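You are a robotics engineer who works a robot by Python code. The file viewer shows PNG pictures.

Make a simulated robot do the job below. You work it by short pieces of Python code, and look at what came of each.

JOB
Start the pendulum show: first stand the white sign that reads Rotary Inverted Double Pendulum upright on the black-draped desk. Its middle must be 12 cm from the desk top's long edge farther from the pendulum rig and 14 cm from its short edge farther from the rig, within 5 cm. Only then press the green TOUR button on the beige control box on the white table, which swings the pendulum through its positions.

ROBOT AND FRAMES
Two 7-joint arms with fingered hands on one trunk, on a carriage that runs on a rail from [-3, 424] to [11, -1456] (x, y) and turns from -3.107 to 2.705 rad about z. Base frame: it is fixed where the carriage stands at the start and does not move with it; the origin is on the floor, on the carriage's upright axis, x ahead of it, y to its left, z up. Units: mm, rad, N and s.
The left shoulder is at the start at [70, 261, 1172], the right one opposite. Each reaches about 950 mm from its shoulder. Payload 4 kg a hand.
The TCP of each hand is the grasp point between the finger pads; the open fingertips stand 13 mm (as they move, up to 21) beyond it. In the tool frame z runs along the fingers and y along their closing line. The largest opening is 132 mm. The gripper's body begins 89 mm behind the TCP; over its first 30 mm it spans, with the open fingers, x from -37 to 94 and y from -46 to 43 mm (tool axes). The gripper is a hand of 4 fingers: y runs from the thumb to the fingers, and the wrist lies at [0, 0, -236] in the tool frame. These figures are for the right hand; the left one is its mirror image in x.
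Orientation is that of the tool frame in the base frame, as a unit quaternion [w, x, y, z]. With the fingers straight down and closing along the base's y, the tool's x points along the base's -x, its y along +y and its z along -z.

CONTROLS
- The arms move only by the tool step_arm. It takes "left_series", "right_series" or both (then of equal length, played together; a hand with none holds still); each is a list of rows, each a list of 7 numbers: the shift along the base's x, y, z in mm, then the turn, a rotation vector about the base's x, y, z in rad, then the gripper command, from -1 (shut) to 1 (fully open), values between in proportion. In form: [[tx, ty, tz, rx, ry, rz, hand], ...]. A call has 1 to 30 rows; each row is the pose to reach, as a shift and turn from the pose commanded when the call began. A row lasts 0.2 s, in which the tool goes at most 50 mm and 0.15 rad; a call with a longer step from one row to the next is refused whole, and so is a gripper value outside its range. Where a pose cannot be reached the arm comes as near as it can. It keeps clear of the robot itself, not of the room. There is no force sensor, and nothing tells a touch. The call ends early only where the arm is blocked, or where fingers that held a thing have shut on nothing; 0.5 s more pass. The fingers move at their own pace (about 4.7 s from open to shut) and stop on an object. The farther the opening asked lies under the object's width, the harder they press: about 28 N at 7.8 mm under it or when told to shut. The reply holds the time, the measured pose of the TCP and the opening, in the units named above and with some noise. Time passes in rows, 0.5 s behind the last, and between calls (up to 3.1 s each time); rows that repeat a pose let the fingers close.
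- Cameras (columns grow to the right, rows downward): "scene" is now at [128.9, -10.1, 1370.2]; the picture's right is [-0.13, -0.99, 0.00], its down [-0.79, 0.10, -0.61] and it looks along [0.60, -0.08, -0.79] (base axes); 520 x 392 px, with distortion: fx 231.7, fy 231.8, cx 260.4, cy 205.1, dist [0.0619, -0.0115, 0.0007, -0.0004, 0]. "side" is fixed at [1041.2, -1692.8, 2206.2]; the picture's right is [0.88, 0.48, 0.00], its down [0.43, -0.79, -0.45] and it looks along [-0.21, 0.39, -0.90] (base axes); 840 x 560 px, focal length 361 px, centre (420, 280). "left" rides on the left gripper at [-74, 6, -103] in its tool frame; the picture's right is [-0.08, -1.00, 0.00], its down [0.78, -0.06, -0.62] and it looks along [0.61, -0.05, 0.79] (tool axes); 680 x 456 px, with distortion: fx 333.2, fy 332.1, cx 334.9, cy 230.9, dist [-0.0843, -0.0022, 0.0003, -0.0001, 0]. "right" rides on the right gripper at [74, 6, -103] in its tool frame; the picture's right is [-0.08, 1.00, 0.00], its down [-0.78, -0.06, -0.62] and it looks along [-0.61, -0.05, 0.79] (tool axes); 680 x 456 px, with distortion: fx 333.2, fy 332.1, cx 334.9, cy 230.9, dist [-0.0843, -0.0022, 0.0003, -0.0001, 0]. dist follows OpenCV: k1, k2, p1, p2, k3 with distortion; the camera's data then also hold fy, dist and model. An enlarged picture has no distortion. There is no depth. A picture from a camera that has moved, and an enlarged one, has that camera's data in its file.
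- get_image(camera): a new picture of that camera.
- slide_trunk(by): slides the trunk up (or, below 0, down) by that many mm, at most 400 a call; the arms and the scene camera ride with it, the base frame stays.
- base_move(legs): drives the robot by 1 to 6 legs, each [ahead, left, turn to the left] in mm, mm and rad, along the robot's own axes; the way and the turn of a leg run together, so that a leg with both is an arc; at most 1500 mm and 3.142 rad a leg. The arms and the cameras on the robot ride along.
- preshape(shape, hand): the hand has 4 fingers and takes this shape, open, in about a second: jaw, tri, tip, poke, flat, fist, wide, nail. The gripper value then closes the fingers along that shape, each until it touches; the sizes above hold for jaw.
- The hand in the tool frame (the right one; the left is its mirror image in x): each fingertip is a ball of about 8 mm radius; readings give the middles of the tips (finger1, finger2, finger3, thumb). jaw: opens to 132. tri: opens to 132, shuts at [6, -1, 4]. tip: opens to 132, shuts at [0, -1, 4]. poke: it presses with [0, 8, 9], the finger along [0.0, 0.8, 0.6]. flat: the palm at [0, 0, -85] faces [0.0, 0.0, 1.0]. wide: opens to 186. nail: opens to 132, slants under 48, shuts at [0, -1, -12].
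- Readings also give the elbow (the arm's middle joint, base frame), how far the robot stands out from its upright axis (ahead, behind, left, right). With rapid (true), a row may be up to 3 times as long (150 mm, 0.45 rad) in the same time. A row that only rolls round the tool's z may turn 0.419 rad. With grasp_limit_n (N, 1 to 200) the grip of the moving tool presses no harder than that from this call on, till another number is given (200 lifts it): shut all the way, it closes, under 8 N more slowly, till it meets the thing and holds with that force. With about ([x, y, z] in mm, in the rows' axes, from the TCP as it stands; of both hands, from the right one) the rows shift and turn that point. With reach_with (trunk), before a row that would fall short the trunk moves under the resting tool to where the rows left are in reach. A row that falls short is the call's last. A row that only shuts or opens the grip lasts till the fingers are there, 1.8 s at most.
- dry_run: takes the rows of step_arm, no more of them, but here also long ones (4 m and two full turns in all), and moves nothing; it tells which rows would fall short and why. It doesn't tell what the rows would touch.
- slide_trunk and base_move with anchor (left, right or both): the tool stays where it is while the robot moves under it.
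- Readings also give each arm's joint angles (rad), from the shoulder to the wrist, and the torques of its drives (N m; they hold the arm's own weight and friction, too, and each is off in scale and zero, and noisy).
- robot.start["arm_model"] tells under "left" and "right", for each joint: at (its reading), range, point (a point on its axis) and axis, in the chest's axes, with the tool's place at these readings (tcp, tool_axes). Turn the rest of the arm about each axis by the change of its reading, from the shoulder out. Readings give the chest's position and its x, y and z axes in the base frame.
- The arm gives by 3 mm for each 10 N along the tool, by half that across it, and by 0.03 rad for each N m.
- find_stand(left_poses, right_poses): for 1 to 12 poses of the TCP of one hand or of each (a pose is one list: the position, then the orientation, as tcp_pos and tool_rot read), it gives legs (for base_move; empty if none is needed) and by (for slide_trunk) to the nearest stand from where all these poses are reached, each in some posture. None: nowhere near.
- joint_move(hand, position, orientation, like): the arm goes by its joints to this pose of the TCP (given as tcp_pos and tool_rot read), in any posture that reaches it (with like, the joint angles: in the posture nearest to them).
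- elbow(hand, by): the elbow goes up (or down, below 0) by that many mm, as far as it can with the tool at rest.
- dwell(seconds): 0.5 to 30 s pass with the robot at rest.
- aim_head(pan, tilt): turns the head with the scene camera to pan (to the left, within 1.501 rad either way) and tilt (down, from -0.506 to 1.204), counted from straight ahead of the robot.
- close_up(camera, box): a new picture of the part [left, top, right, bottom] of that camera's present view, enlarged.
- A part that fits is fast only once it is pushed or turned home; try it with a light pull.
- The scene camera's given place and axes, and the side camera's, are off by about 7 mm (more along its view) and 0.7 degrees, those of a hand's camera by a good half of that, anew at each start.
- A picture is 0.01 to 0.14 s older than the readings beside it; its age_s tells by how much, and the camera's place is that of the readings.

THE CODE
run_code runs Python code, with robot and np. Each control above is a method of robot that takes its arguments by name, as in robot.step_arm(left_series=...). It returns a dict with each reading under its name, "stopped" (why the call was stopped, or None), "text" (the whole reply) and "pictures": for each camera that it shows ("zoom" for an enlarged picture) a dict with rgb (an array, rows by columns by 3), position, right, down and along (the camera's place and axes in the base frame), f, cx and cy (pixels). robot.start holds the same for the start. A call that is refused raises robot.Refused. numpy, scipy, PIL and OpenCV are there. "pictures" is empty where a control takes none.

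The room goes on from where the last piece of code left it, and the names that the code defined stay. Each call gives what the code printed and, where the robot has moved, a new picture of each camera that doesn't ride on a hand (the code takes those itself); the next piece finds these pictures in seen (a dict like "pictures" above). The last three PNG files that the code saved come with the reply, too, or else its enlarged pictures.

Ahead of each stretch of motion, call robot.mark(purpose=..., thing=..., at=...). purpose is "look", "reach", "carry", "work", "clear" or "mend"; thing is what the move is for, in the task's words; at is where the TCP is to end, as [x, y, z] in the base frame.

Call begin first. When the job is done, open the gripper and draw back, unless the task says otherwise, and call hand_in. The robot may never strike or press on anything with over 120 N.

Request:
begin()

```text
The code runs in /workdir/runs/start0.
time_s: 0.0
left_tcp_pos: [618.7, 134.7, 1082.2]
left_tool_rot: [0.0, 0.0, 1.0, 0.0]
left_opening: 131.8
left_shape: jaw
left_fingertips: [[-22.9, 74.1, 5.1], [0.6, 74.6, 5.1], [23.0, 73.8, 4.5], [-0.4, -75.7, 4.0]]
left_joint angles: [1.881, 0.426, -1.698, 1.194, -1.309, 1.677, -0.806]
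left_joint torques: [33.82, -1.55, 14.15, -1.45, 1.08, -0.08, -0.13]
left_elbow: [406.7, 385.6, 1274.0]
right_tcp_pos: [572.1, -372.5, 1100.4]
right_tool_rot: [0.0, 0.001, 1.0, 0.0]
right_opening: 132.0
right_shape: jaw
right_fingertips: [[22.9, 73.7, 5.5], [-0.3, 73.8, 4.2], [-22.8, 73.9, 4.6], [0.3, -75.2, 3.3]]
right_joint angles: [1.625, 0.915, -1.173, 1.388, -1.621, 2.011, 2.04]
right_joint torques: [19.26, -0.72, 6.78, -0.26, 0.71, -0.33, -0.13]
right_elbow: [320.4, -538.2, 1196.8]
trunk travel left (down, up): [-649.0, 291.0]
robot x, y, heading: [-0.5, 3.4, 0.001]
stands out: [720.0, 218.0, 635.0, 1667.0]
chest position: [0.3, 0.1, 1172.2]
chest axes: [[1.0, 0.0, 0.0], [0.0, 1.0, 0.0], [0.0, 0.0, 1.0]]
head pan, tilt: [-0.127, 0.918]
at 0 s; pictures: scene, side
```

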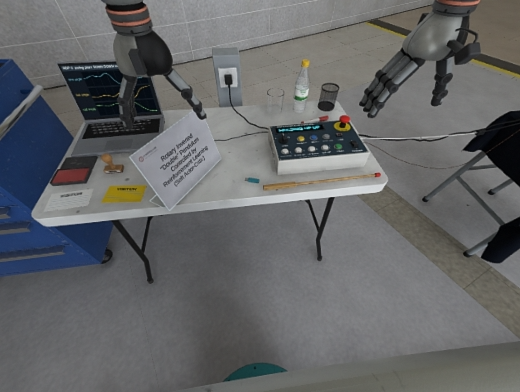

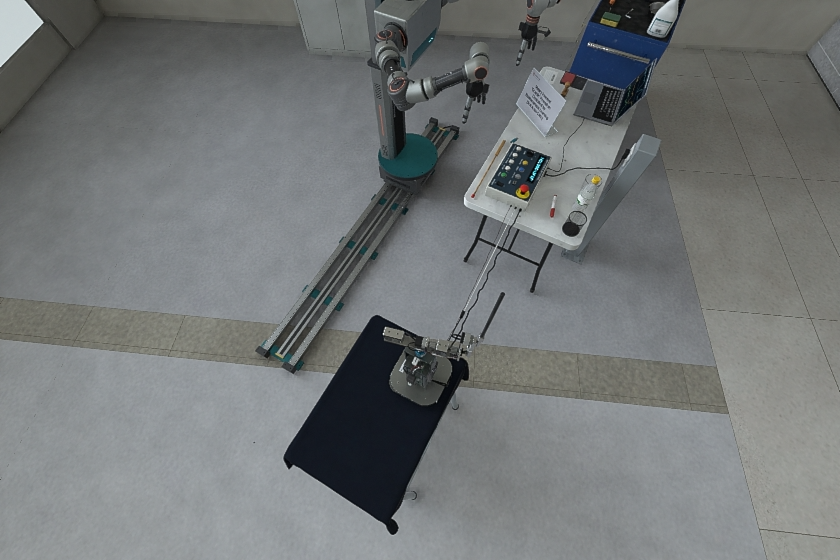

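```python
import json
print(robot.start.keys())
for k,v in robot.start['pictures'].items():
    print(k,{a:b for a,b in v.items() if a!='rgb'})
print(robot.start['arm_model'])
from PIL import Image
def sv(p,name): Image.fromarray(np.asarray(p['rgb']).astype('uint8')).save(name)
def cu(cam,box,name):
    r=robot.close_up(camera=cam,box=box); p=r['pictures']['zoom']; sv(p,name); print(name,p['rgb'].shape,{a:b for a,b in p.items() if a!='rgb'}); return p
z1=cu('scene',[110,95,240,225],'z1.png')
z2=cu('side',[495,55,595,145],'z2.png')
z3=cu('scene',[255,100,385,195],'z3.png')
```

```text
dict_keys(['stopped', 'text', 'time_s', 'left_tcp_pos', 'left_tool_rot', 'left_opening', 'left_shape', 'left_fingertips', 'left_joint angles', 'left_joint torques', 'left_elbow', 'right_tcp_pos', 'right_tool_rot', 'right_opening', 'right_shape', 'right_fingertips', 'right_joint angles', 'right_joint torques', 'right_elbow', 'trunk travel left (down, up)', 'robot x, y, heading', 'stands out', 'chest position', 'chest axes', 'head pan, tilt', 'pictures', 'arm_model'])
scene {'position': array([ 128.9,  -10.1, 1370.2]), 'right': array([-0.1273, -0.9919,  0.    ]), 'down': array([-0.7878,  0.1011, -0.6075]), 'along': array([ 0.6026, -0.0773, -0.7943]), 'f': 231.7, 'cx': 260.4, 'cy': 205.1, 'fy': 231.8, 'dist': array([ 0.0619, -0.0115,  0.0007, -0.0004,  0.    ]), 'model': 'radial', 'age_s': 0.111}
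right {'position': array([ 498.2, -368.1, 1204.3]), 'right': array([7.81e-02, 9.97e-01, 3.00e-04]), 'down': array([ 0.7847, -0.0616,  0.6169]), 'along': array([ 0.615 , -0.0479, -0.787 ]), 'f': 333.2, 'cx': 334.9, 'cy': 230.9, 'fy': 332.1, 'dist': array([-0.0843, -0.0022,  0.0003, -0.0001,  0.    ]), 'model': 'radial', 'age_s': 0.113}
left {'position': array([ 693.3,  140. , 1184.9]), 'right': array([ 7.800e-02, -9.969e-01,  9.000e-04]), 'down': array([-0.7837, -0.0608,  0.6182]), 'along': array([-0.6162, -0.0489, -0.786 ]), 'f': 333.2, 'cx': 334.9, 'cy': 230.9, 'fy': 332.1, 'dist': array([-0.0843, -0.0022,  0.0003, -0.0001,  0.    ]), 'model': 'radial', 'age_s': 0.121}
side {'position': array([ 1041.2, -1692.8,  2206.2]), 'right': array([0.8797, 0.4756, 0.    ]), 'down': array([ 0.4257, -0.7874, -0.4459]), 'along': array([-0.212 ,  0.3922, -0.8951]), 'f': 360.8, 'cx': 420.0, 'cy': 280.0, 'age_s': 0.113}
{'left': {'at': [1.88077, 0.42569, -1.69855, 1.19415, -1.30917, 1.67656, -0.80564], 'range': [[-1.15192, 2.96706], [-0.40143, 2.56563], [-2.56563, 2.56563], [0.03491, 2.51327], [-2.86234, 2.86234], [-2.00713, 2.00713], [-3.00197, 3.00197]], 'point': [[70.0, 187.9, 0.0], [70.0, 261.0, 0.0], [167.0, 307.2, 31.1], [406.6, 386.5, 103.6], [502.9, 336.2, 122.8], [619.3, 134.9, 146.5], [619.3, 134.9, 91.5]], 'axis': [[0.0, -1.0, 0.0], [-0.305, 0.0, 0.9524], [-0.8674, -0.4129, -0.2778], [0.2524, 0.1161, -0.9606], [-0.7179, 0.6881, -0.1055], [0.692, 0.7219, -0.0002], [0.0002, 0.0, 1.0]], 'slides': [False, False, False, False, False, False, False], 'tcp': [619.3, 134.9, -89.8], 'tool_axes': [[-1.0, -0.0009, 0.0002], [-0.0009, 1.0, 0.0], [-0.0002, 0.0, -1.0]]}, 'right': {'at': [1.62473, 0.91385, -1.17269, 1.38823, -1.62054, 2.00992, 2.04064], 'range': [[-1.15192, 2.96706], [-0.40143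, 2.56563], [-2.56563, 2.56563], [0.03491, 2.51327], [-2.86234, 2.86234], [-2.00713, 2.00713], [-3.00197, 3.00197]], 'point': [[70.0, -188.0, 0.0], [70.0, -261.1, 0.0], [138.2, -349.6, 3.7], [319.4, -538.5, 25.6], [419.5, -522.7, 69.2], [571.5, -373.0, 164.7], [571.5, -372.9, 109.7]], 'axis': [[0.0, -1.0, 0.0], [0.0539, 0.0, -0.9985], [0.6098, -0.7919, 0.0329], [-0.3562, -0.2368, 0.9039], [0.807, 0.4097, 0.4253], [-0.4527, 0.8916, 0.0001], [0.0001, 0.0001, -1.0]], 'slides': [False, False, False, False, False, False, False], 'tcp': [571.5, -372.9, -71.6], 'tool_axes': [[-1.0, 0.0001, -0.0001], [0.0001, 1.0, 0.0001], [0.0001, 0.0001, -1.0]]}}
z1.png (392, 520, 3) {'position': array([ 128.9,  -10.1, 1370.2]), 'right': array([-0.1273, -0.9919,  0.    ]), 'down': array([-0.7878,  0.1011, -0.6075]), 'along': array([ 0.6026, -0.0773, -0.7943]), 'f': 705.6, 'cx': 514.2, 'cy': 330.9, 'age_s': 0.134}
z2.png (560, 840, 3) {'position': array([ 1041.2, -1692.8,  2206.2]), 'right': array([0.8797, 0.4756, 0.    ]), 'down': array([ 0.4257, -0.7874, -0.4459]), 'along': array([-0.212 ,  0.3922, -0.8951]), 'f': 2244.8, 'cx': -357.8, 'cy': 1400.0, 'age_s': 0.136}
z3.png (392, 520, 3) {'position': array([ 128.9,  -10.1, 1370.2]), 'right': array([-0.1273, -0.9919,  0.    ]), 'down': array([-0.7878,  0.1011, -0.6075]), 'along': array([ 0.6026, -0.0773, -0.7943]), 'f': 940.5, 'cx': 22.0, 'cy': 426.9, 'age_s': 0.134}
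at 0 s; pictures: z1.png, z2.png, z3.png
```

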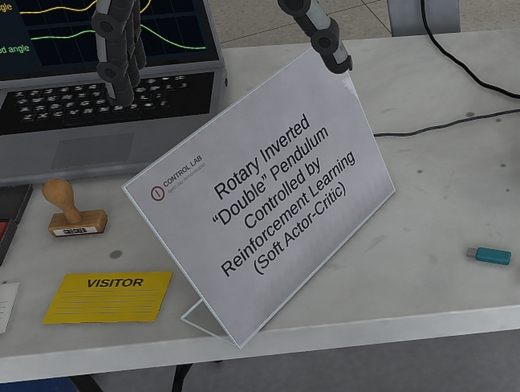

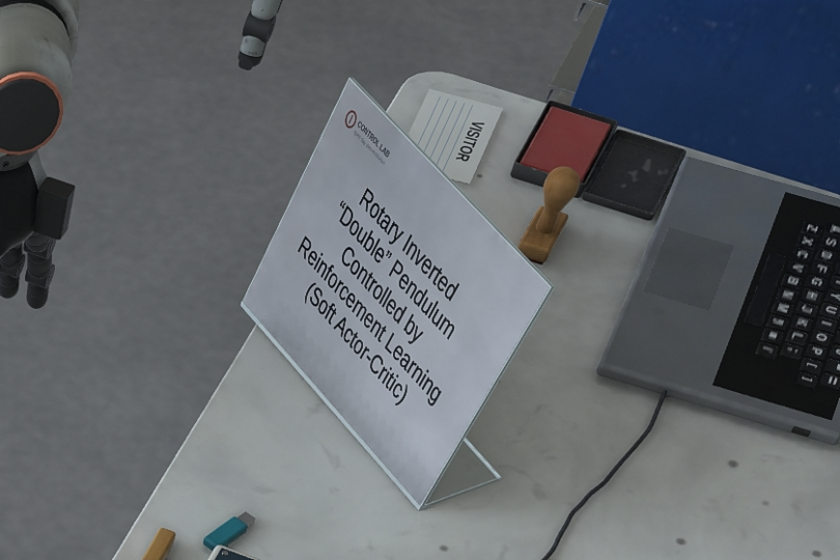

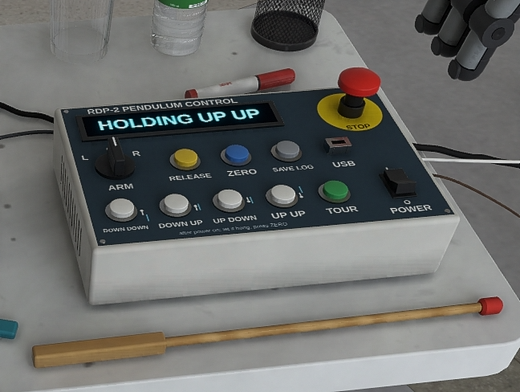

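```python
z4=cu('side',[260,280,560,550],'z4.png')
z5=cu('side',[370,280,520,420],'z5.png')
z6=cu('side',[470,135,570,220],'z6.png')
```

```text
z4.png (560, 840, 3) {'position': array([ 1041.2, -1692.8,  2206.2]), 'right': array([0.8797, 0.4756, 0.    ]), 'down': array([ 0.4257, -0.7874, -0.4459]), 'along': array([-0.212 ,  0.3922, -0.8951]), 'f': 748.3, 'cx': 440.7, 'cy': 0.0, 'age_s': 0.136}
z5.png (560, 840, 3) {'position': array([ 1041.2, -1692.8,  2206.2]), 'right': array([0.8797, 0.4756, 0.    ]), 'down': array([ 0.4257, -0.7874, -0.4459]), 'along': array([-0.212 ,  0.3922, -0.8951]), 'f': 1443.1, 'cx': 320.0, 'cy': 0.0, 'age_s': 0.136}
z6.png (560, 840, 3) {'position': array([ 1041.2, -1692.8,  2206.2]), 'right': array([0.8797, 0.4756, 0.    ]), 'down': array([ 0.4257, -0.7874, -0.4459]), 'along': array([-0.212 ,  0.3922, -0.8951]), 'f': 2376.9, 'cx': -238.8, 'cy': 955.3, 'age_s': 0.136}
at 0 s; pictures: z4.png, z5.png, z6.png
```

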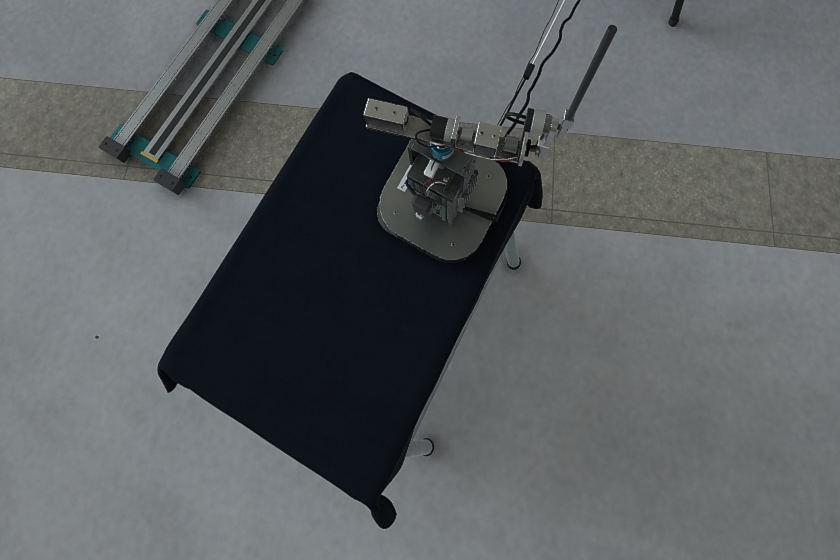

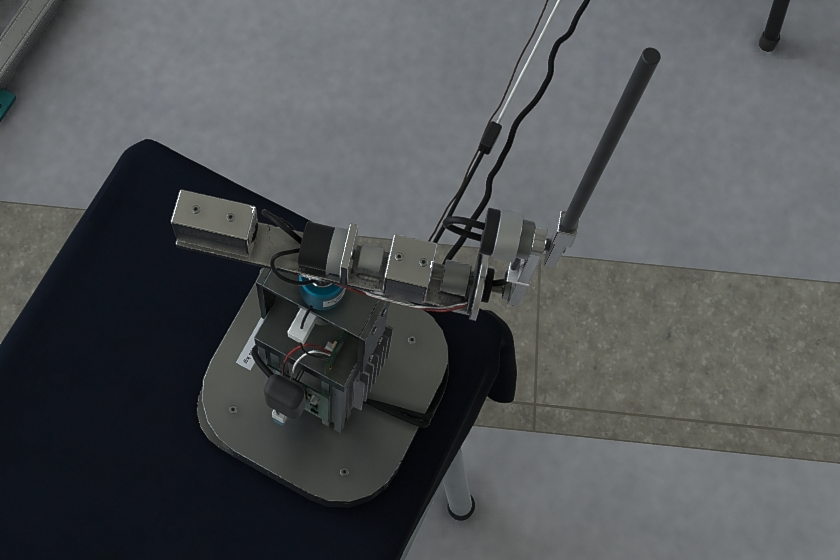

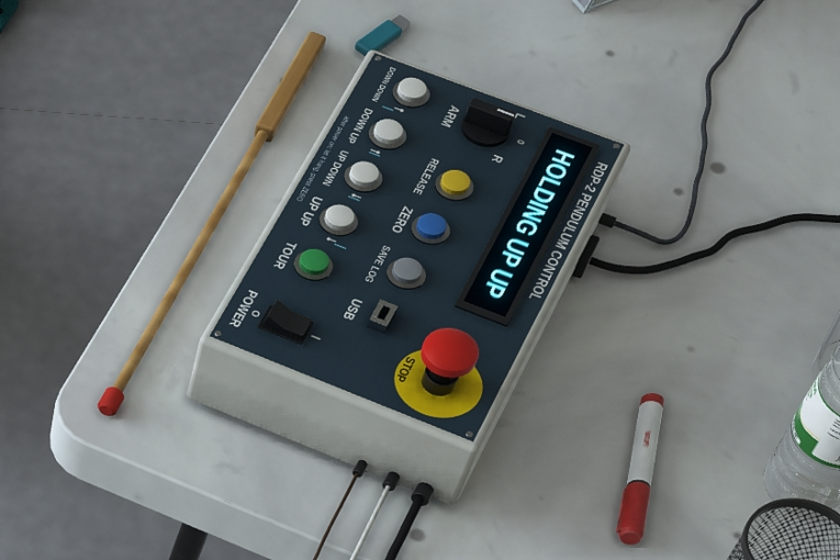

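```python
pl=robot.get_image(camera='left')['pictures']['left']; sv(pl,'l.png')
pr=robot.get_image(camera='right')['pictures']['right']; sv(pr,'r.png')
```

```text
at 0 s; pictures: l.png, r.png
```

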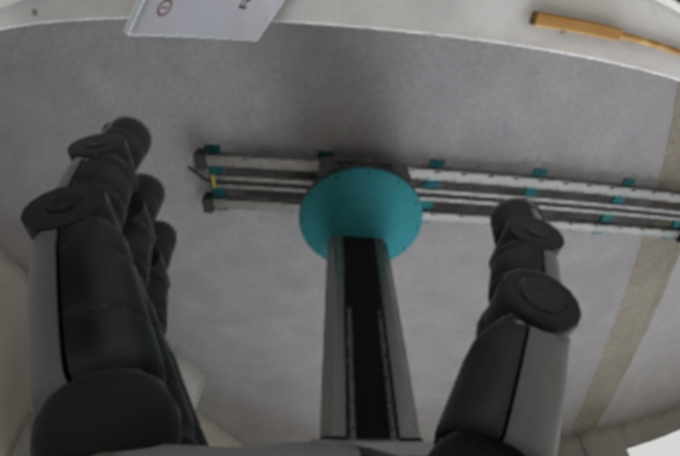

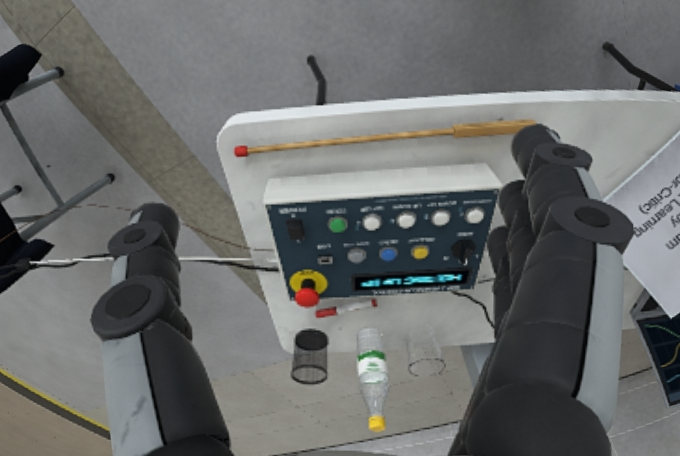

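```python
import cv2
from scipy.spatial.transform import Rotation as Rot
np.set_printoptions(precision=3,suppress=True)
def ray(p,uv):
    u,v=uv
    if 'dist' in p:
        K=np.array([[p['f'],0,p['cx']],[0,p.get('fy',p['f']),p['cy']],[0,0,1.]])
        x,y=cv2.undistortPoints(np.array([[[u,v]]],float),K,np.array(p['dist'],float))[0,0]
    else:
        x=(u-p['cx'])/p['f']; y=(v-p['cy'])/p['f']
    d=np.array(p['along'])+x*np.array(p['right'])+y*np.array(p['down'])
    return np.array(p['position'],float),d/np.linalg.norm(d)
def tri(*obs):
    A=np.zeros((3,3));b=np.zeros(3);rs=[ray(p,uv) for p,uv in obs]
    for o,d in rs:
        M=np.eye(3)-np.outer(d,d);A+=M;b+=M@o
    X=np.linalg.solve(A,b)
    return X,[round(float(np.linalg.norm(np.cross(X-o,d))),1) for o,d in rs]
def onz(p,uv,z):
    o,d=ray(p,uv); return o+d*(z-o[2])/d[2]
def proj(p,X):
    d=np.array(X,float)-p['position']; c=np.array([d@p['right'],d@p['down'],d@p['along']])
    if 'dist' in p:
        K=np.array([[p['f'],0,p['cx']],[0,p.get('fy',p['f']),p['cy']],[0,0,1.]])
        return cv2.projectPoints(c[None],np.zeros(3),np.zeros(3),K,np.array(p['dist'],float))[0][0,0]
    return np.array([p['cx']+p['f']*c[0]/c[2],p['cy']+p['f']*c[1]/c[2]])
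TL=tri((z1,(122,187)),(z2,(350,77)));BL=tri((z1,(240,348)),(z2,(241,305)));BR=tri((z1,(397,190)),(z2,(420,510)))
print(TL,BL,BR)
print('btn',tri((z3,(334,188)),(z6,(313,260))),tri((z3,(334,188)),(z6,(313,260)),(pr,(337,225))),tri((z3,(334,188)),(pr,(337,225))))
print('ptr tip',tri((z3,(490,305)),(z6,(110,401))),tri((z3,(490,305)),(z6,(110,401)),(pr,(241,151))))
print('stop',tri((z3,(359,78)),(z6,(450,350))),tri((z3,(359,78)),(z6,(450,350)),(pr,(307,298))))
z7=cu('right',[590,110,680,330],'z7.png')
z8=cu('left',[100,0,320,100],'z8.png')
z9=cu('scene',[400,90,520,280],'z9.png')
```

```text
(array([670.654, 288.92 , 947.315]), [12.2, 12.2]) (array([636.053, 243.123, 739.44 ]), [13.5, 13.5]) (array([879.624,  62.381, 739.203]), [14.7, 14.7])
btn (array([ 794.555, -377.115,  821.685]), [11.5, 11.5]) (array([ 793.171, -381.287,  820.727]), [8.0, 15.3, 8.0]) (array([ 795.149, -388.317,  809.862]), [0.3, 0.3])
ptr tip (array([ 697.231, -512.84 ,  749.463]), [11.6, 11.6]) (array([ 695.87 , -516.386,  750.549]), [9.3, 14.4, 6.2])
stop (array([ 920.582, -437.58 ,  850.504]), [11.6, 11.6]) (array([ 918.866, -440.843,  848.72 ]), [7.7, 15.5, 7.9])
z7.png (455, 680, 3) {'position': array([ 498.3, -368.2, 1204.2]), 'right': array([0.078, 0.997, 0.001]), 'down': array([ 0.785, -0.062,  0.617]), 'along': array([ 0.615, -0.048, -0.787]), 'f': 589.9, 'cx': -257.3, 'cy': 251.6, 'age_s': 0.136}
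z8.png (455, 680, 3) {'position': array([ 693.3,  139.9, 1184.9]), 'right': array([ 0.078, -0.997,  0.001]), 'down': array([-0.784, -0.061,  0.618]), 'along': array([-0.616, -0.049, -0.786]), 'f': 913.9, 'cx': 721.4, 'cy': 766.5, 'age_s': 0.111}
z9.png (392, 520, 3) {'position': array([ 128.9,  -10.1, 1370.2]), 'right': array([-0.127, -0.992,  0.   ]), 'down': array([-0.788,  0.101, -0.608]), 'along': array([ 0.603, -0.077, -0.794]), 'f': 491.3, 'cx': -37.8, 'cy': 236.8, 'age_s': 0.134}
at 0 s; pictures: z7.png, z8.png, z9.png
```

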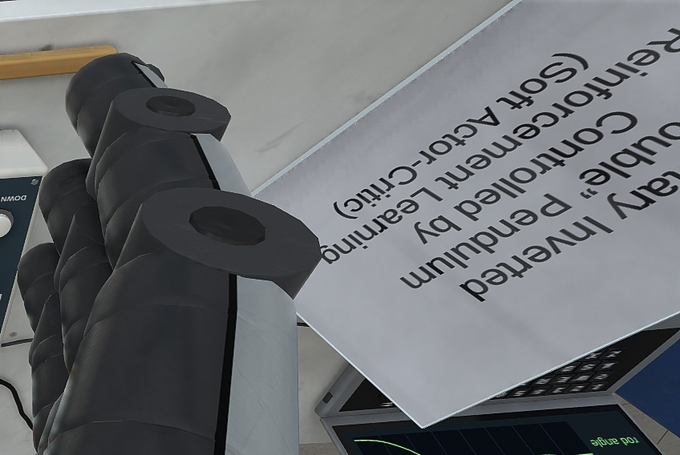

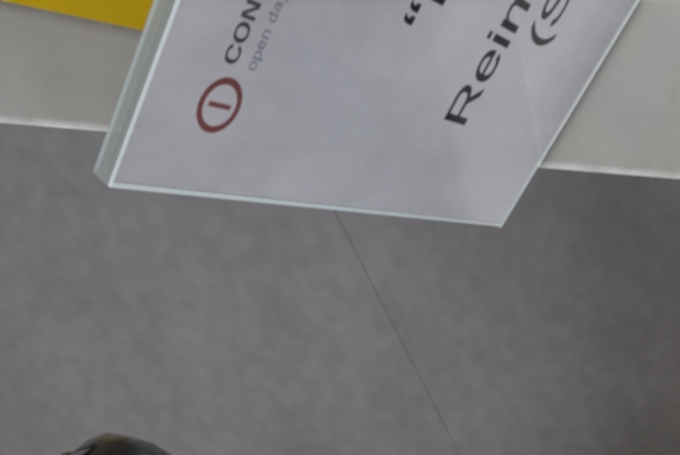

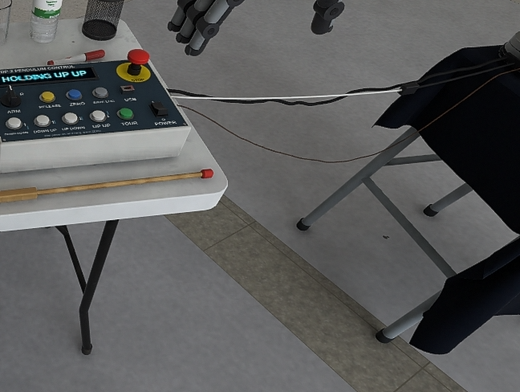

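```python
for z in (650,700,740,780):
    print(z,[onz(z4,uv,z) for uv in [(350,73),(160,365),(378,500),(535,165)]])
a1=cu('scene',[20,140,150,230],'a1.png')
a2=cu('scene',[350,20,470,130],'a2.png')
a3=cu('side',[440,10,580,130],'a3.png')
```

```text
650 [array([  581.771, -1265.468,   650.   ]), array([  573.548, -1930.969,   650.   ]), array([ 1039.55 , -1919.473,   650.   ]), array([ 1029.805, -1256.508,   650.   ])]
700 [array([  596.532, -1279.198,   700.   ]), array([  588.573, -1923.316,   700.   ]), array([ 1039.603, -1912.19 ,   700.   ]), array([ 1030.171, -1270.525,   700.   ])]
740 [array([  608.341, -1290.182,   740.   ]), array([  600.594, -1917.195,   740.   ]), array([ 1039.645, -1906.364,   740.   ]), array([ 1030.464, -1281.74 ,   740.   ])]
780 [array([  620.15 , -1301.166,   780.   ]), array([  612.614, -1911.073,   780.   ]), array([ 1039.687, -1900.538,   780.   ]), array([ 1030.757, -1292.954,   780.   ])]
a1.png (392, 520, 3) {'position': array([ 128.9,  -10.1, 1370.2]), 'right': array([-0.127, -0.992,  0.   ]), 'down': array([-0.788,  0.101, -0.608]), 'along': array([ 0.603, -0.077, -0.794]), 'f': 1001.4, 'cx': 988.7, 'cy': 281.0, 'age_s': 0.134}
a2.png (392, 520, 3) {'position': array([ 128.9,  -10.1, 1370.2]), 'right': array([-0.127, -0.992,  0.   ]), 'down': array([-0.788,  0.101, -0.608]), 'along': array([ 0.603, -0.077, -0.794]), 'f': 853.8, 'cx': -269.6, 'cy': 657.1, 'age_s': 0.134}
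a3.png (560, 840, 3) {'position': array([ 1041.2, -1692.8,  2206.2]), 'right': array([0.88 , 0.476, 0.   ]), 'down': array([ 0.426, -0.787, -0.446]), 'along': array([-0.212,  0.392, -0.895]), 'f': 1683.6, 'cx': 0.0, 'cy': 1260.0, 'age_s': 0.136}
at 0 s; pictures: a1.png, a2.png, a3.png
```

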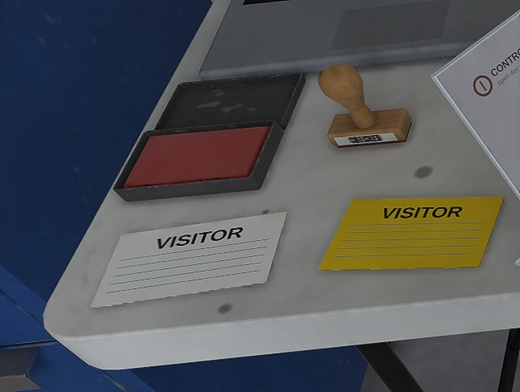

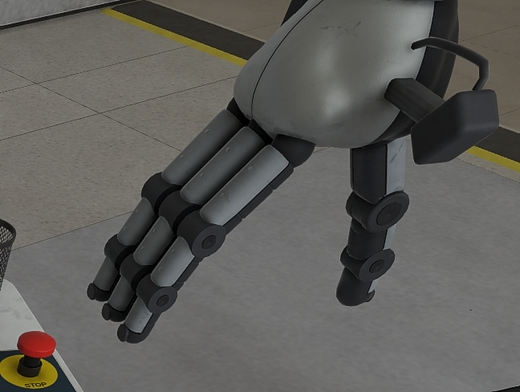

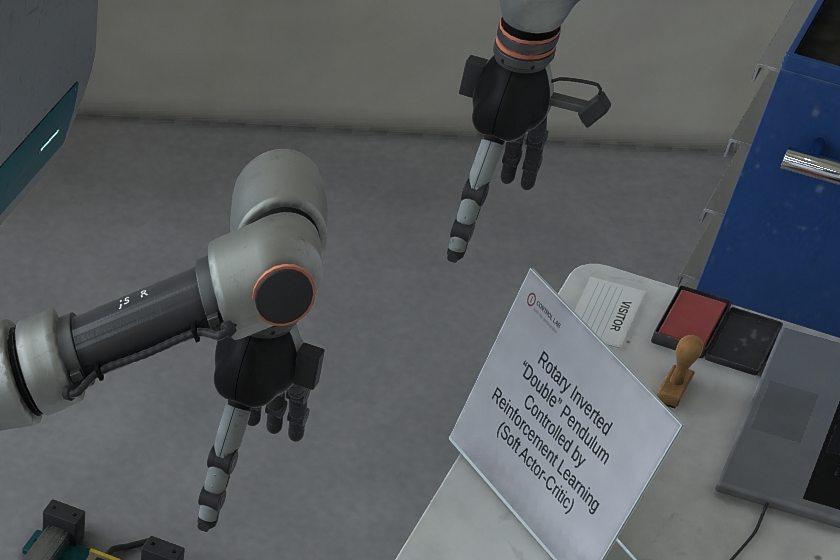

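```python
from PIL import ImageDraw
def Rq(q): return Rot.from_quat([q[1],q[2],q[3],q[0]])
def qR(R):
    q=R.as_quat(); return [float(q[3]),float(q[0]),float(q[1]),float(q[2])]
def tips(r,h): return np.array(r[h+'_tcp_pos'])+Rq(r[h+'_tool_rot']).apply(np.array(r[h+'_fingertips']))
def overlay(p,pts,name,scale=2,rad=None,gain=1.0):
    im=Image.fromarray(np.clip(np.asarray(p['rgb']).astype(float)*gain,0,255).astype('uint8')); im=im.resize((im.width*scale,im.height*scale),Image.LANCZOS); d=ImageDraw.Draw(im)
    for X in pts:
        u,v=proj(p,X)*scale
        r=3 if rad is None else rad*p['f']/((np.array(X)-p['position'])@p['along'])*scale
        d.ellipse([u-r,v-r,u+r,v+r],outline=(255,0,0))
    im.save(name)
S=robot.start
TLs=tips(S,'left');TRs=tips(S,'right')
print(TLs,TRs)
for n,p in (('a2',a2),('a3',a3),('z1',z1)):
    print(n,[proj(p,X) for X in list(TLs)+list(TRs)])
    overlay(p,list(TLs)+list(TRs),'o_'+n+'.png',rad=8,gain=1.4)
```

```text
[[ 641.6  208.8 1077.1]
 [ 618.1  209.3 1077.1]
 [ 595.7  208.5 1077.7]
 [ 619.1   59.  1078.2]] [[ 549.347 -298.754 1094.9  ]
 [ 572.548 -298.701 1096.2  ]
 [ 595.048 -298.646 1095.8  ]
 [ 571.65  -447.699 1097.1  ]]
a2 [array([-728.992,  325.699]), array([-737.593,  347.523]), array([-744.436,  368.418]), array([-483.779,  327.016]), array([132.465, 323.476]), array([117.146, 299.906]), array([102.07 , 280.782]), array([353.477, 282.403])]
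a3 [array([505.554, 195.656]), array([485.503, 189.16 ]), array([466.203, 183.068]), array([435.303, 264.589]), array([235.624, 429.808]), array([257.477, 436.241]), array([278.573, 444.03 ]), array([190.774, 529.595])]
z1 [array([134.548,  57.023]), array([127.439,  75.058]), array([121.784,  92.327]), array([337.198,  58.111]), array([846.476,  55.185]), array([833.816,  35.707]), array([821.356,  19.902]), array([1029.125,   21.242])]
at 0 s; pictures: o_a2.png, o_a3.png, o_z1.png
```

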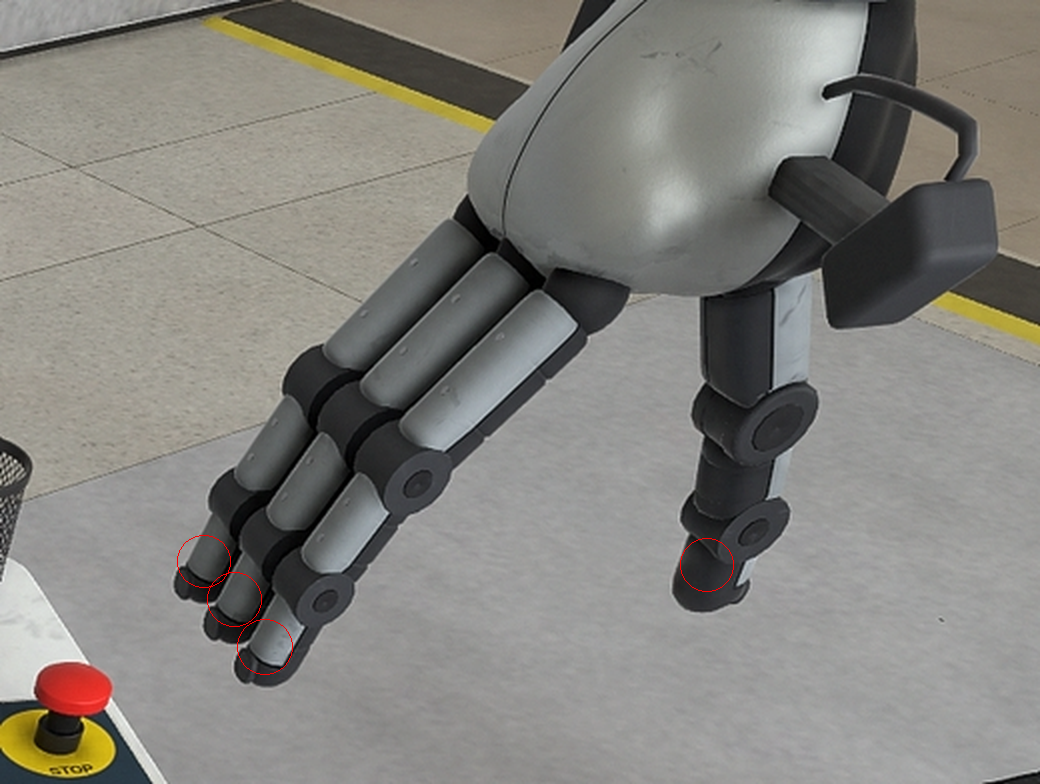

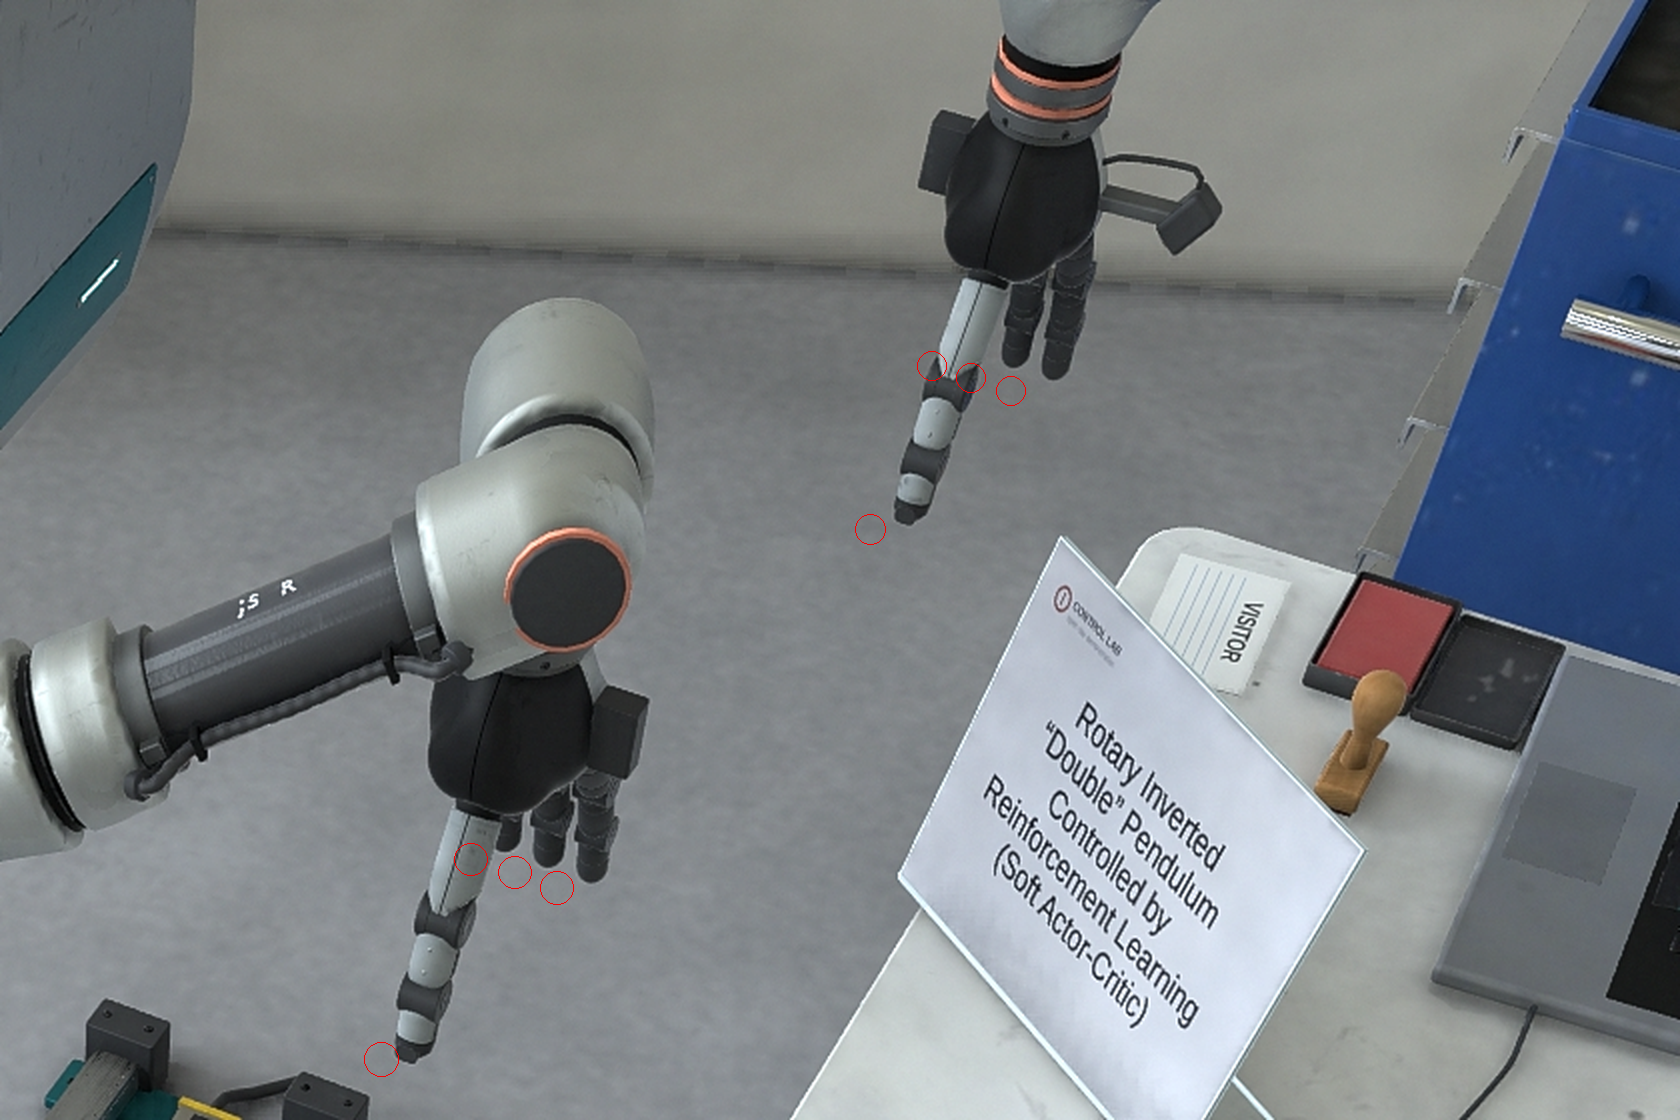

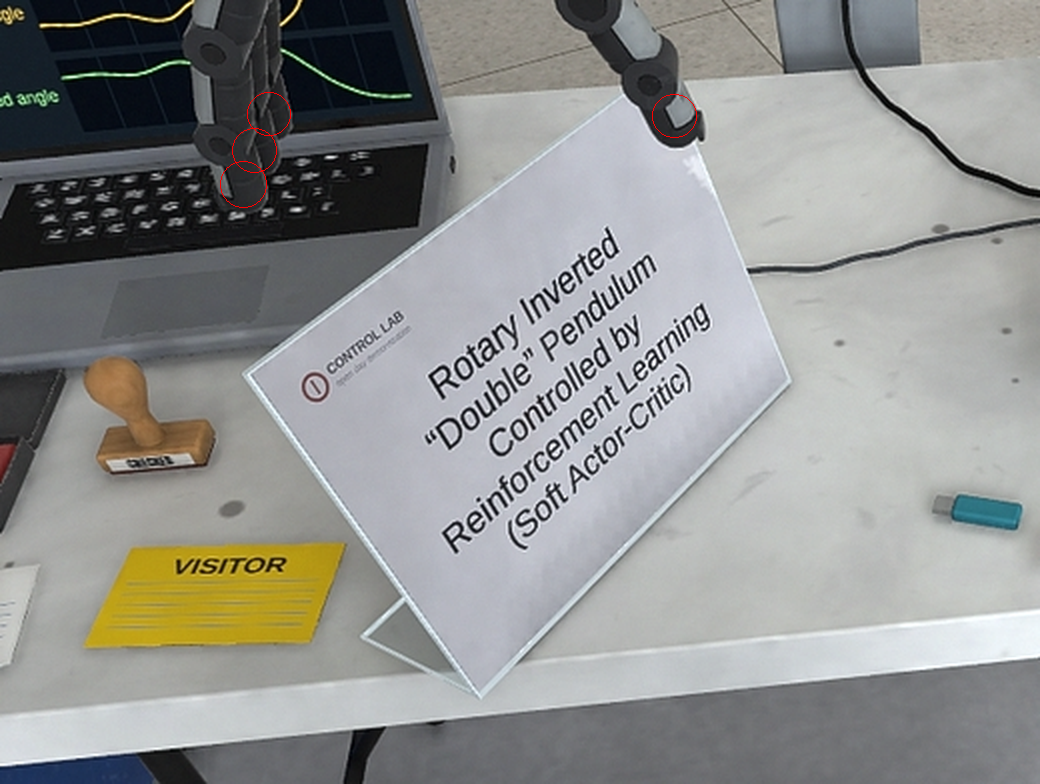

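```python
b1=cu('right',[220,110,540,320],'b1.png')
b2=cu('left',[500,0,680,90],'b2.png')
b3=cu('right',[0,30,160,230],'b3.png')
```

```text
b1.png (455, 680, 3) {'position': array([ 498.3, -368.2, 1204.2]), 'right': array([0.078, 0.997, 0.001]), 'down': array([ 0.785, -0.062,  0.617]), 'along': array([ 0.615, -0.048, -0.787]), 'f': 679.9, 'cx': 239.7, 'cy': 262.8, 'age_s': 0.136}
b2.png (455, 680, 3) {'position': array([ 693.3,  139.9, 1184.9]), 'right': array([ 0.078, -0.997,  0.001]), 'down': array([-0.784, -0.061,  0.618]), 'along': array([-0.616, -0.049, -0.786]), 'f': 778.7, 'cx': -402.0, 'cy': 763.1, 'age_s': 0.111}
b3.png (455, 680, 3) {'position': array([ 498.3, -368.2, 1204.2]), 'right': array([0.078, 0.997, 0.001]), 'down': array([ 0.785, -0.062,  0.617]), 'along': array([ 0.615, -0.048, -0.787]), 'f': 616.3, 'cx': 885.2, 'cy': 457.1, 'age_s': 0.136}
at 0 s; pictures: b1.png, b2.png, b3.png
```

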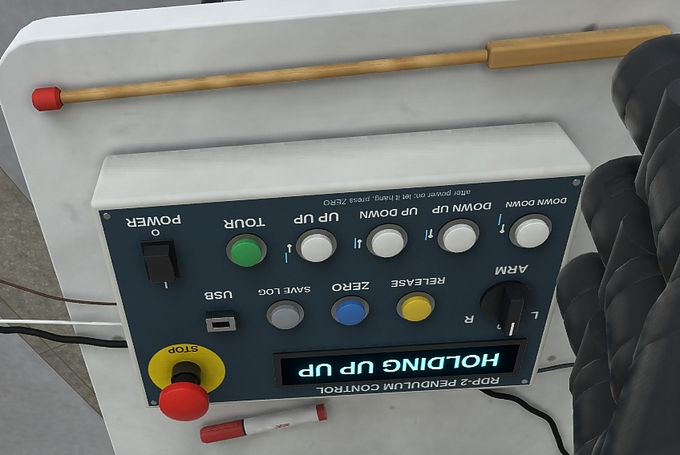

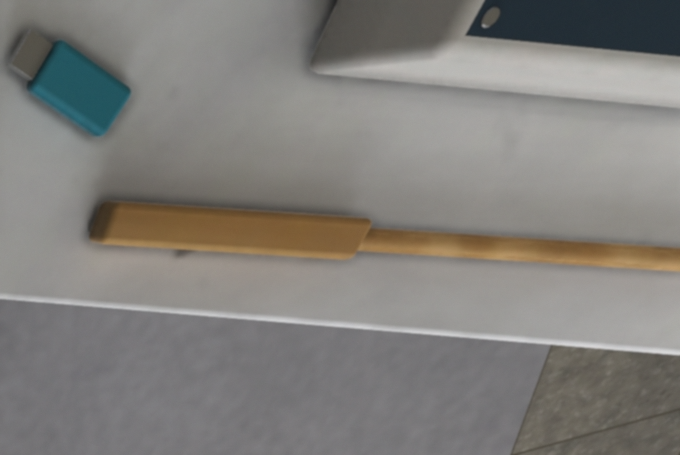

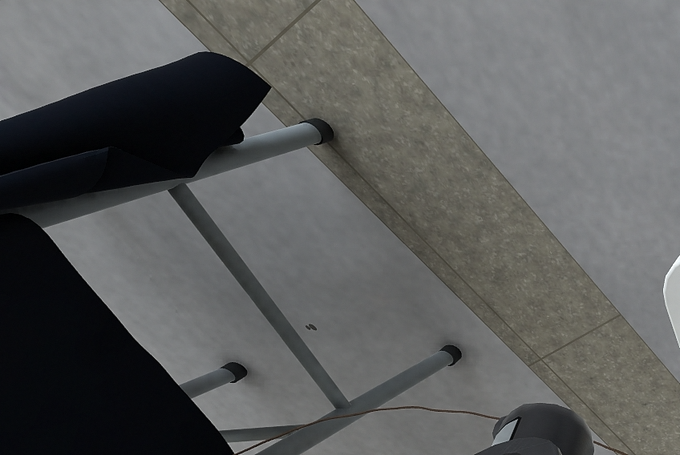

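```python
from scipy.optimize import least_squares
cams=['scene','side','left','right']
def corr(p,c):
    Rm=np.array([p['right'],p['down'],p['along']]).T
    q=dict(p); q['position']=np.array(p['position'])+Rm@c[:3]
    R2=Rm@Rot.from_rotvec(c[3:]).as_matrix()
    q['right'],q['down'],q['along']=R2[:,0],R2[:,1],R2[:,2]; return q
H=lambda u,v:(u/2,v/2)
known=[('scene',a2,H(267,660),TRs[0]),('scene',a2,H(236,615),TRs[1]),('scene',a2,H(203,577),TRs[2]),('scene',a2,H(703,583),TRs[3]),
('scene',z1,H(243,187),TLs[2]),('scene',z1,H(677,123),TLs[3]),
('side',a3,H(1055,365),TLs[0]),('side',a3,H(1015,353),TLs[1]),('side',a3,H(911,507),TLs[3]),('side',a3,H(506,838),TRs[0]),('side',a3,H(548,852),TRs[1]),('side',a3,H(592,867),TRs[2]),('side',a3,H(413,1042),TRs[3])]
P={'TL':[('scene',z1,(123,188)),('side',z2,(350,77)),('left',z8,(110,187))],
'BL':[('scene',z1,(240,348)),('side',z2,(241,305)),('left',z8,(501,227))],
'BR':[('scene',z1,(397,190)),('side',z2,(420,510))],
'TR':[('side',z2,(552,288)),('right',z7,(422,429))],
'logo':[('scene',z1,(157.5,193)),('side',z2,(350,119.5)),('left',z8,(219,105))],
's1':[('scene',z3,(102,241)),('side',z6,(377,58)),('right',b1,(576,182)),('left',b2,(491,17))],
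's2':[('scene',z3,(449,211)),('side',z6,(217,334)),('right',b1,(107,215))],
's3':[('scene',z3,(66,112)),('side',z6,(616,145)),('right',b1,(525,381))],
's4':[('side',z6,(469,434)),('right',b1,(152,402))],
'green':[('scene',z3,(334,188)),('side',z6,(313,260)),('right',b1,(245,251))],
'yellow':[('scene',z3,(185,157)),('side',z6,(455,182)),('right',b1,(416,308))],
'blue':[('scene',z3,(237,153)),('side',z6,(431,225)),('right',b1,(349,312))],
'upup':[('scene',z3,(283,193)),('side',z6,(339,217)),('right',b1,(316,247))],
'stop':[('scene',z3,(359,78)),('side',z6,(450,350)),('right',b1,(183,401))],
'power':[('scene',z3,(400,177)),('side',z6,(288,320)),('right',b1,(159,262))],
'floor1':[('scene',z9,(203,251)),('right',b3,(541,360)),('side',z5,(535,407))]}
def BA(known,P,verbose=True):
    names=list(P)
    X0=np.concatenate([tri(*[(p,uv) for c,p,uv in P[n]])[0] for n in names])
    def res(x):
        C={c:x[6*i:6*i+6]*np.array([1,1,1,1e-3,1e-3,1e-3]) for i,c in enumerate(cams)}; X=x[24:].reshape(-1,3); r=[]
        for c in cams:
            s=1 if c in('scene','side') else 0.55
            r+=list(C[c][:3]/(np.array([5,5,8])*s))+list(C[c][3:]/(0.009*s))
        for c,p,uv,Xk in known: r+=list((proj(corr(p,C[c]),Xk)-uv)/2.5)
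        for n,Xn in zip(names,X):
            for c,p,uv in P[n]: r+=list((proj(corr(p,C[c]),Xn)-uv)/(1.2 if n not in('power','stop') else 4))
            if n.startswith('floor'): r.append(Xn[2]/2)
        D=dict(zip(names,X)); r+=[(D['TL'][2]-D['TR'][2]),(D['BL'][2]-D['BR'][2]),D['s1'][2]-D['s2'][2],D['s3'][2]-D['s4'][2]]
        return np.array(r)
    s=least_squares(res,np.concatenate([np.zeros(24),X0]),loss='soft_l1')
    C={c:s.x[6*i:6*i+6]*np.array([1,1,1,1e-3,1e-3,1e-3]) for i,c in enumerate(cams)}; D=dict(zip(names,s.x[24:].reshape(-1,3)))
    if verbose:
        print('cost',s.cost)
        for c in cams: print(c,C[c][:3],np.degrees(C[c][3:]))
        for n in names: print(n,D[n],[np.round(proj(corr(p,C[c]),D[n])-uv,1).tolist() for c,p,uv in P[n]])
        print([np.round(proj(corr(p,C[c]),Xk)-uv,1).tolist() for c,p,uv,Xk in known])
    return C,D
C,D=BA(known,P)
print(np.linalg.norm(D['TL']-D['TR']),np.linalg.norm(D['BL']-D['BR']),np.linalg.norm(D['TL']-D['BL']),np.linalg.norm(D['TR']-D['BR']))
zt=D['BL'][2]
print('foot',onz(corr(z1,C['scene']),(181,319),zt),onz(corr(z2,C['side']),(501,477),zt))
for z in (700,740,780):
    print(z,[onz(corr(z4,C['side']),uv,z) for uv in [(350,73),(160,365),(378,500),(535,165)]])
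```

```text
cost 67.44455864379249
scene [-3.856  2.642  2.244] [ 0.663  0.367 -0.105]
side [ 2.894 -0.66  11.203] [-0.137 -0.536 -0.167]
left [-0.801  2.06  -0.523] [ 0.01  -0.064  0.062]
right [ 0.619  2.312 -3.003] [-0.021  0.012 -0.099]
TL [657.617 272.851 949.579] [[0.3, -1.4], [-1.1, 0.8], [-0.3, 0.1]]
BL [625.783 228.293 743.72 ] [[0.0, 0.2], [-0.3, -0.4], [0.1, -0.2]]
BR [868.821  51.115 743.749] [[-0.7, -0.7], [-0.5, 0.4]]
TR [900.726  96.117 949.825] [[0.3, -0.5], [-0.3, -0.5]]
logo [672.765 254.939 927.018] [[-0.4, 0.2], [0.8, -0.1], [0.2, 0.0]]
s1 [ 751.297 -162.51   818.378] [[0.7, -0.4], [1.1, 0.2], [0.4, -0.8], [0.0, 0.1]]
s2 [ 753.337 -480.325  818.451] [[-2.0, -0.5], [0.3, -0.2], [-1.8, -0.8]]
s3 [ 948.21  -160.973  818.007] [[-0.5, -0.2], [-0.4, 0.2], [-0.1, 0.2]]
s4 [ 950.927 -478.76   818.007] [[-0.2, 0.1], [0.2, 0.3]]
green [ 788.807 -385.775  824.016] [[1.3, 1.0], [0.1, 0.1], [0.8, 0.6]]
yellow [ 853.53  -260.653  822.805] [[0.2, 0.5], [0.1, -0.0], [0.1, 0.3]]
blue [ 853.407 -311.119  823.425] [[0.1, 0.1], [-0.4, 0.3], [0.5, 0.5]]
upup [ 789.173 -336.268  823.503] [[-0.2, 0.4], [-0.0, -0.2], [-0.3, 0.3]]
stop [ 913.388 -444.73   853.078] [[-0.1, 2.5], [-0.4, -0.1], [-0.1, 2.4]]
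power [ 794.666 -448.977  824.897] [[-0.8, 2.0], [-0.7, -0.4], [-0.6, 2.2]]
floor1 [ 1110.521 -1179.59     -0.623] [[43.5, -25.0], [0.4, -0.6], [0.2, -0.2]]
[[-0.4, 0.5], [-0.5, -0.3], [0.8, -0.2], [0.2, -0.4], [0.1, 1.5], [-0.3, 0.5], [-0.4, 0.0], [-0.6, -0.5], [0.2, -1.2], [0.1, 0.4], [1.1, -0.2], [0.4, 0.1], [0.9, -0.9]]
300.56147757772635 300.7652379036077 213.01810429364954 213.33188443440673
foot [676.293 298.909 743.72 ] [919.014 125.697 743.72 ]
700 [array([  588.916, -1286.78 ,   700.   ]), array([  584.284, -1927.357,   700.   ]), array([ 1033.395, -1912.879,   700.   ]), array([ 1019.727, -1275.862,   700.   ])]
740 [array([  601.003, -1297.464,   740.   ]), array([  596.494, -1920.919,   740.   ]), array([ 1033.601, -1906.828,   740.   ]), array([ 1020.298, -1286.838,   740.   ])]
780 [array([  613.089, -1308.149,   780.   ]), array([  608.704, -1914.481,   780.   ]), array([ 1033.807, -1900.777,   780.   ]), array([ 1020.869, -1297.815,   780.   ])]
at 0 s; pictures: none, as the robot has not moved
```

```python
P['floor1']=P['floor1'][1:]
C,D=BA(known,P,verbose=False)
print({k:D[k] for k in ('TL','TR','BL','BR','green')})
un=lambda v:np.array(v,float)/np.linalg.norm(v)
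w=un((D['TR']-D['TL']+D['BR']-D['BL'])*[1,1,0]); top=(D['TL']+D['TR'])/2; bot=(D['BL']+D['BR'])/2
dn=un(bot-top); dn=un(dn-w*(dn@w)); nb=np.cross(w,dn); nb=nb*np.sign(nb[0])
print(w,dn,nb)
def grasp_pose(roll,depth=30):
    z=np.cos(roll)*dn+np.sin(roll)*w; y=nb; x=np.cross(y,z)
    return top+depth*dn+2.5*nb-2*w, Rot.from_matrix(np.array([x,y,z]).T)
def bez(pts,t):
    pts=[np.array(p,float) for p in pts]
    while len(pts)>1: pts=[a*(1-t)+b*t for a,b in zip(pts[:-1],pts[1:])]
    return pts[0]
ss=lambda t:(lambda u:u*u*(3-2*u))(min(max(t,0),1))
def path(p0,R0,ctrl,R1,n,g,rot_by=1.0,rot_from=0.0):
    rv=(R1*R0.inv()).as_rotvec(); rows=[]
    for i in range(1,n+1):
        t=i/n; p=bez([p0]+list(ctrl),ss(t))
        rows.append([float(a) for a in list(p-p0)+list(rv*ss((t-rot_from)/(rot_by-rot_from)))+[g(t) if callable(g) else g]])
    return rows
def maxstep(rows):
    a=np.vstack([np.zeros(7),rows]); d=np.diff(a,axis=0); return np.linalg.norm(d[:,:3],axis=1).max(),np.linalg.norm(d[:,3:6],axis=1).max()
pL=np.array([619.0,134.8,1082.3]); RL=Rq(S['left_tool_rot'])
for roll in (20,25,30):
    G,RG=grasp_pose(np.radians(roll))
    zt_=RG.apply([0,0,1])
    rows=path(pL,RL,[G-150*zt_,G-80*zt_,G],RG,15,-0.15,rot_by=0.7)
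    print(roll,G,qR(RG),maxstep(rows)); print(robot.dry_run(left_series=rows)['text'])
```

```text
{'TL': array([657.872, 274.706, 948.125]), 'TR': array([901.451,  98.442, 948.11 ]), 'BL': array([625.838, 230.312, 741.305]), 'BR': array([869.663,  53.06 , 741.305]), 'green': array([ 789.494, -385.273,  822.168])}
[ 0.809 -0.587 -0.   ] [-0.151 -0.208 -0.966] [ 0.567  0.782 -0.257]
20 [774.929 183.455 918.485] [0.12433498281300173, 0.27994010221566373, 0.9357658018540641, -0.17469034117773907] (np.float64(28.15933428822288), np.float64(0.10241857683960887))
every row is in reach
left fingertips at the last pose, as now bent (base frame): [[836.0, 228.0, 902.0], [818.0, 240.0, 895.0], [799.0, 251.0, 887.0], [733.0, 123.0, 934.0]]
25 [774.929 183.455 918.485] [0.16503417445404694, 0.2720537756071879, 0.9294517443810411, -0.186734890438785] (np.float64(27.740978773832264), np.float64(0.10739227568016892))
every row is in reach
left fingertips at the last pose, as now bent (base frame): [[836.0, 229.0, 904.0], [818.0, 239.0, 895.0], [800.0, 250.0, 886.0], [733.0, 122.0, 935.0]]
30 [774.929 183.455 918.485] [0.20541921416408945, 0.2636495791743179, 0.9213684226860049, -0.1984239792225633] (np.float64(27.451255122358656), np.float64(0.11345645262879119))
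every row is in reach
left fingertips at the last pose, as now bent (base frame): [[836.0, 230.0, 906.0], [818.0, 239.0, 895.0], [801.0, 248.0, 884.0], [733.0, 122.0, 935.0]]
at 0 s; pictures: scene, side
```

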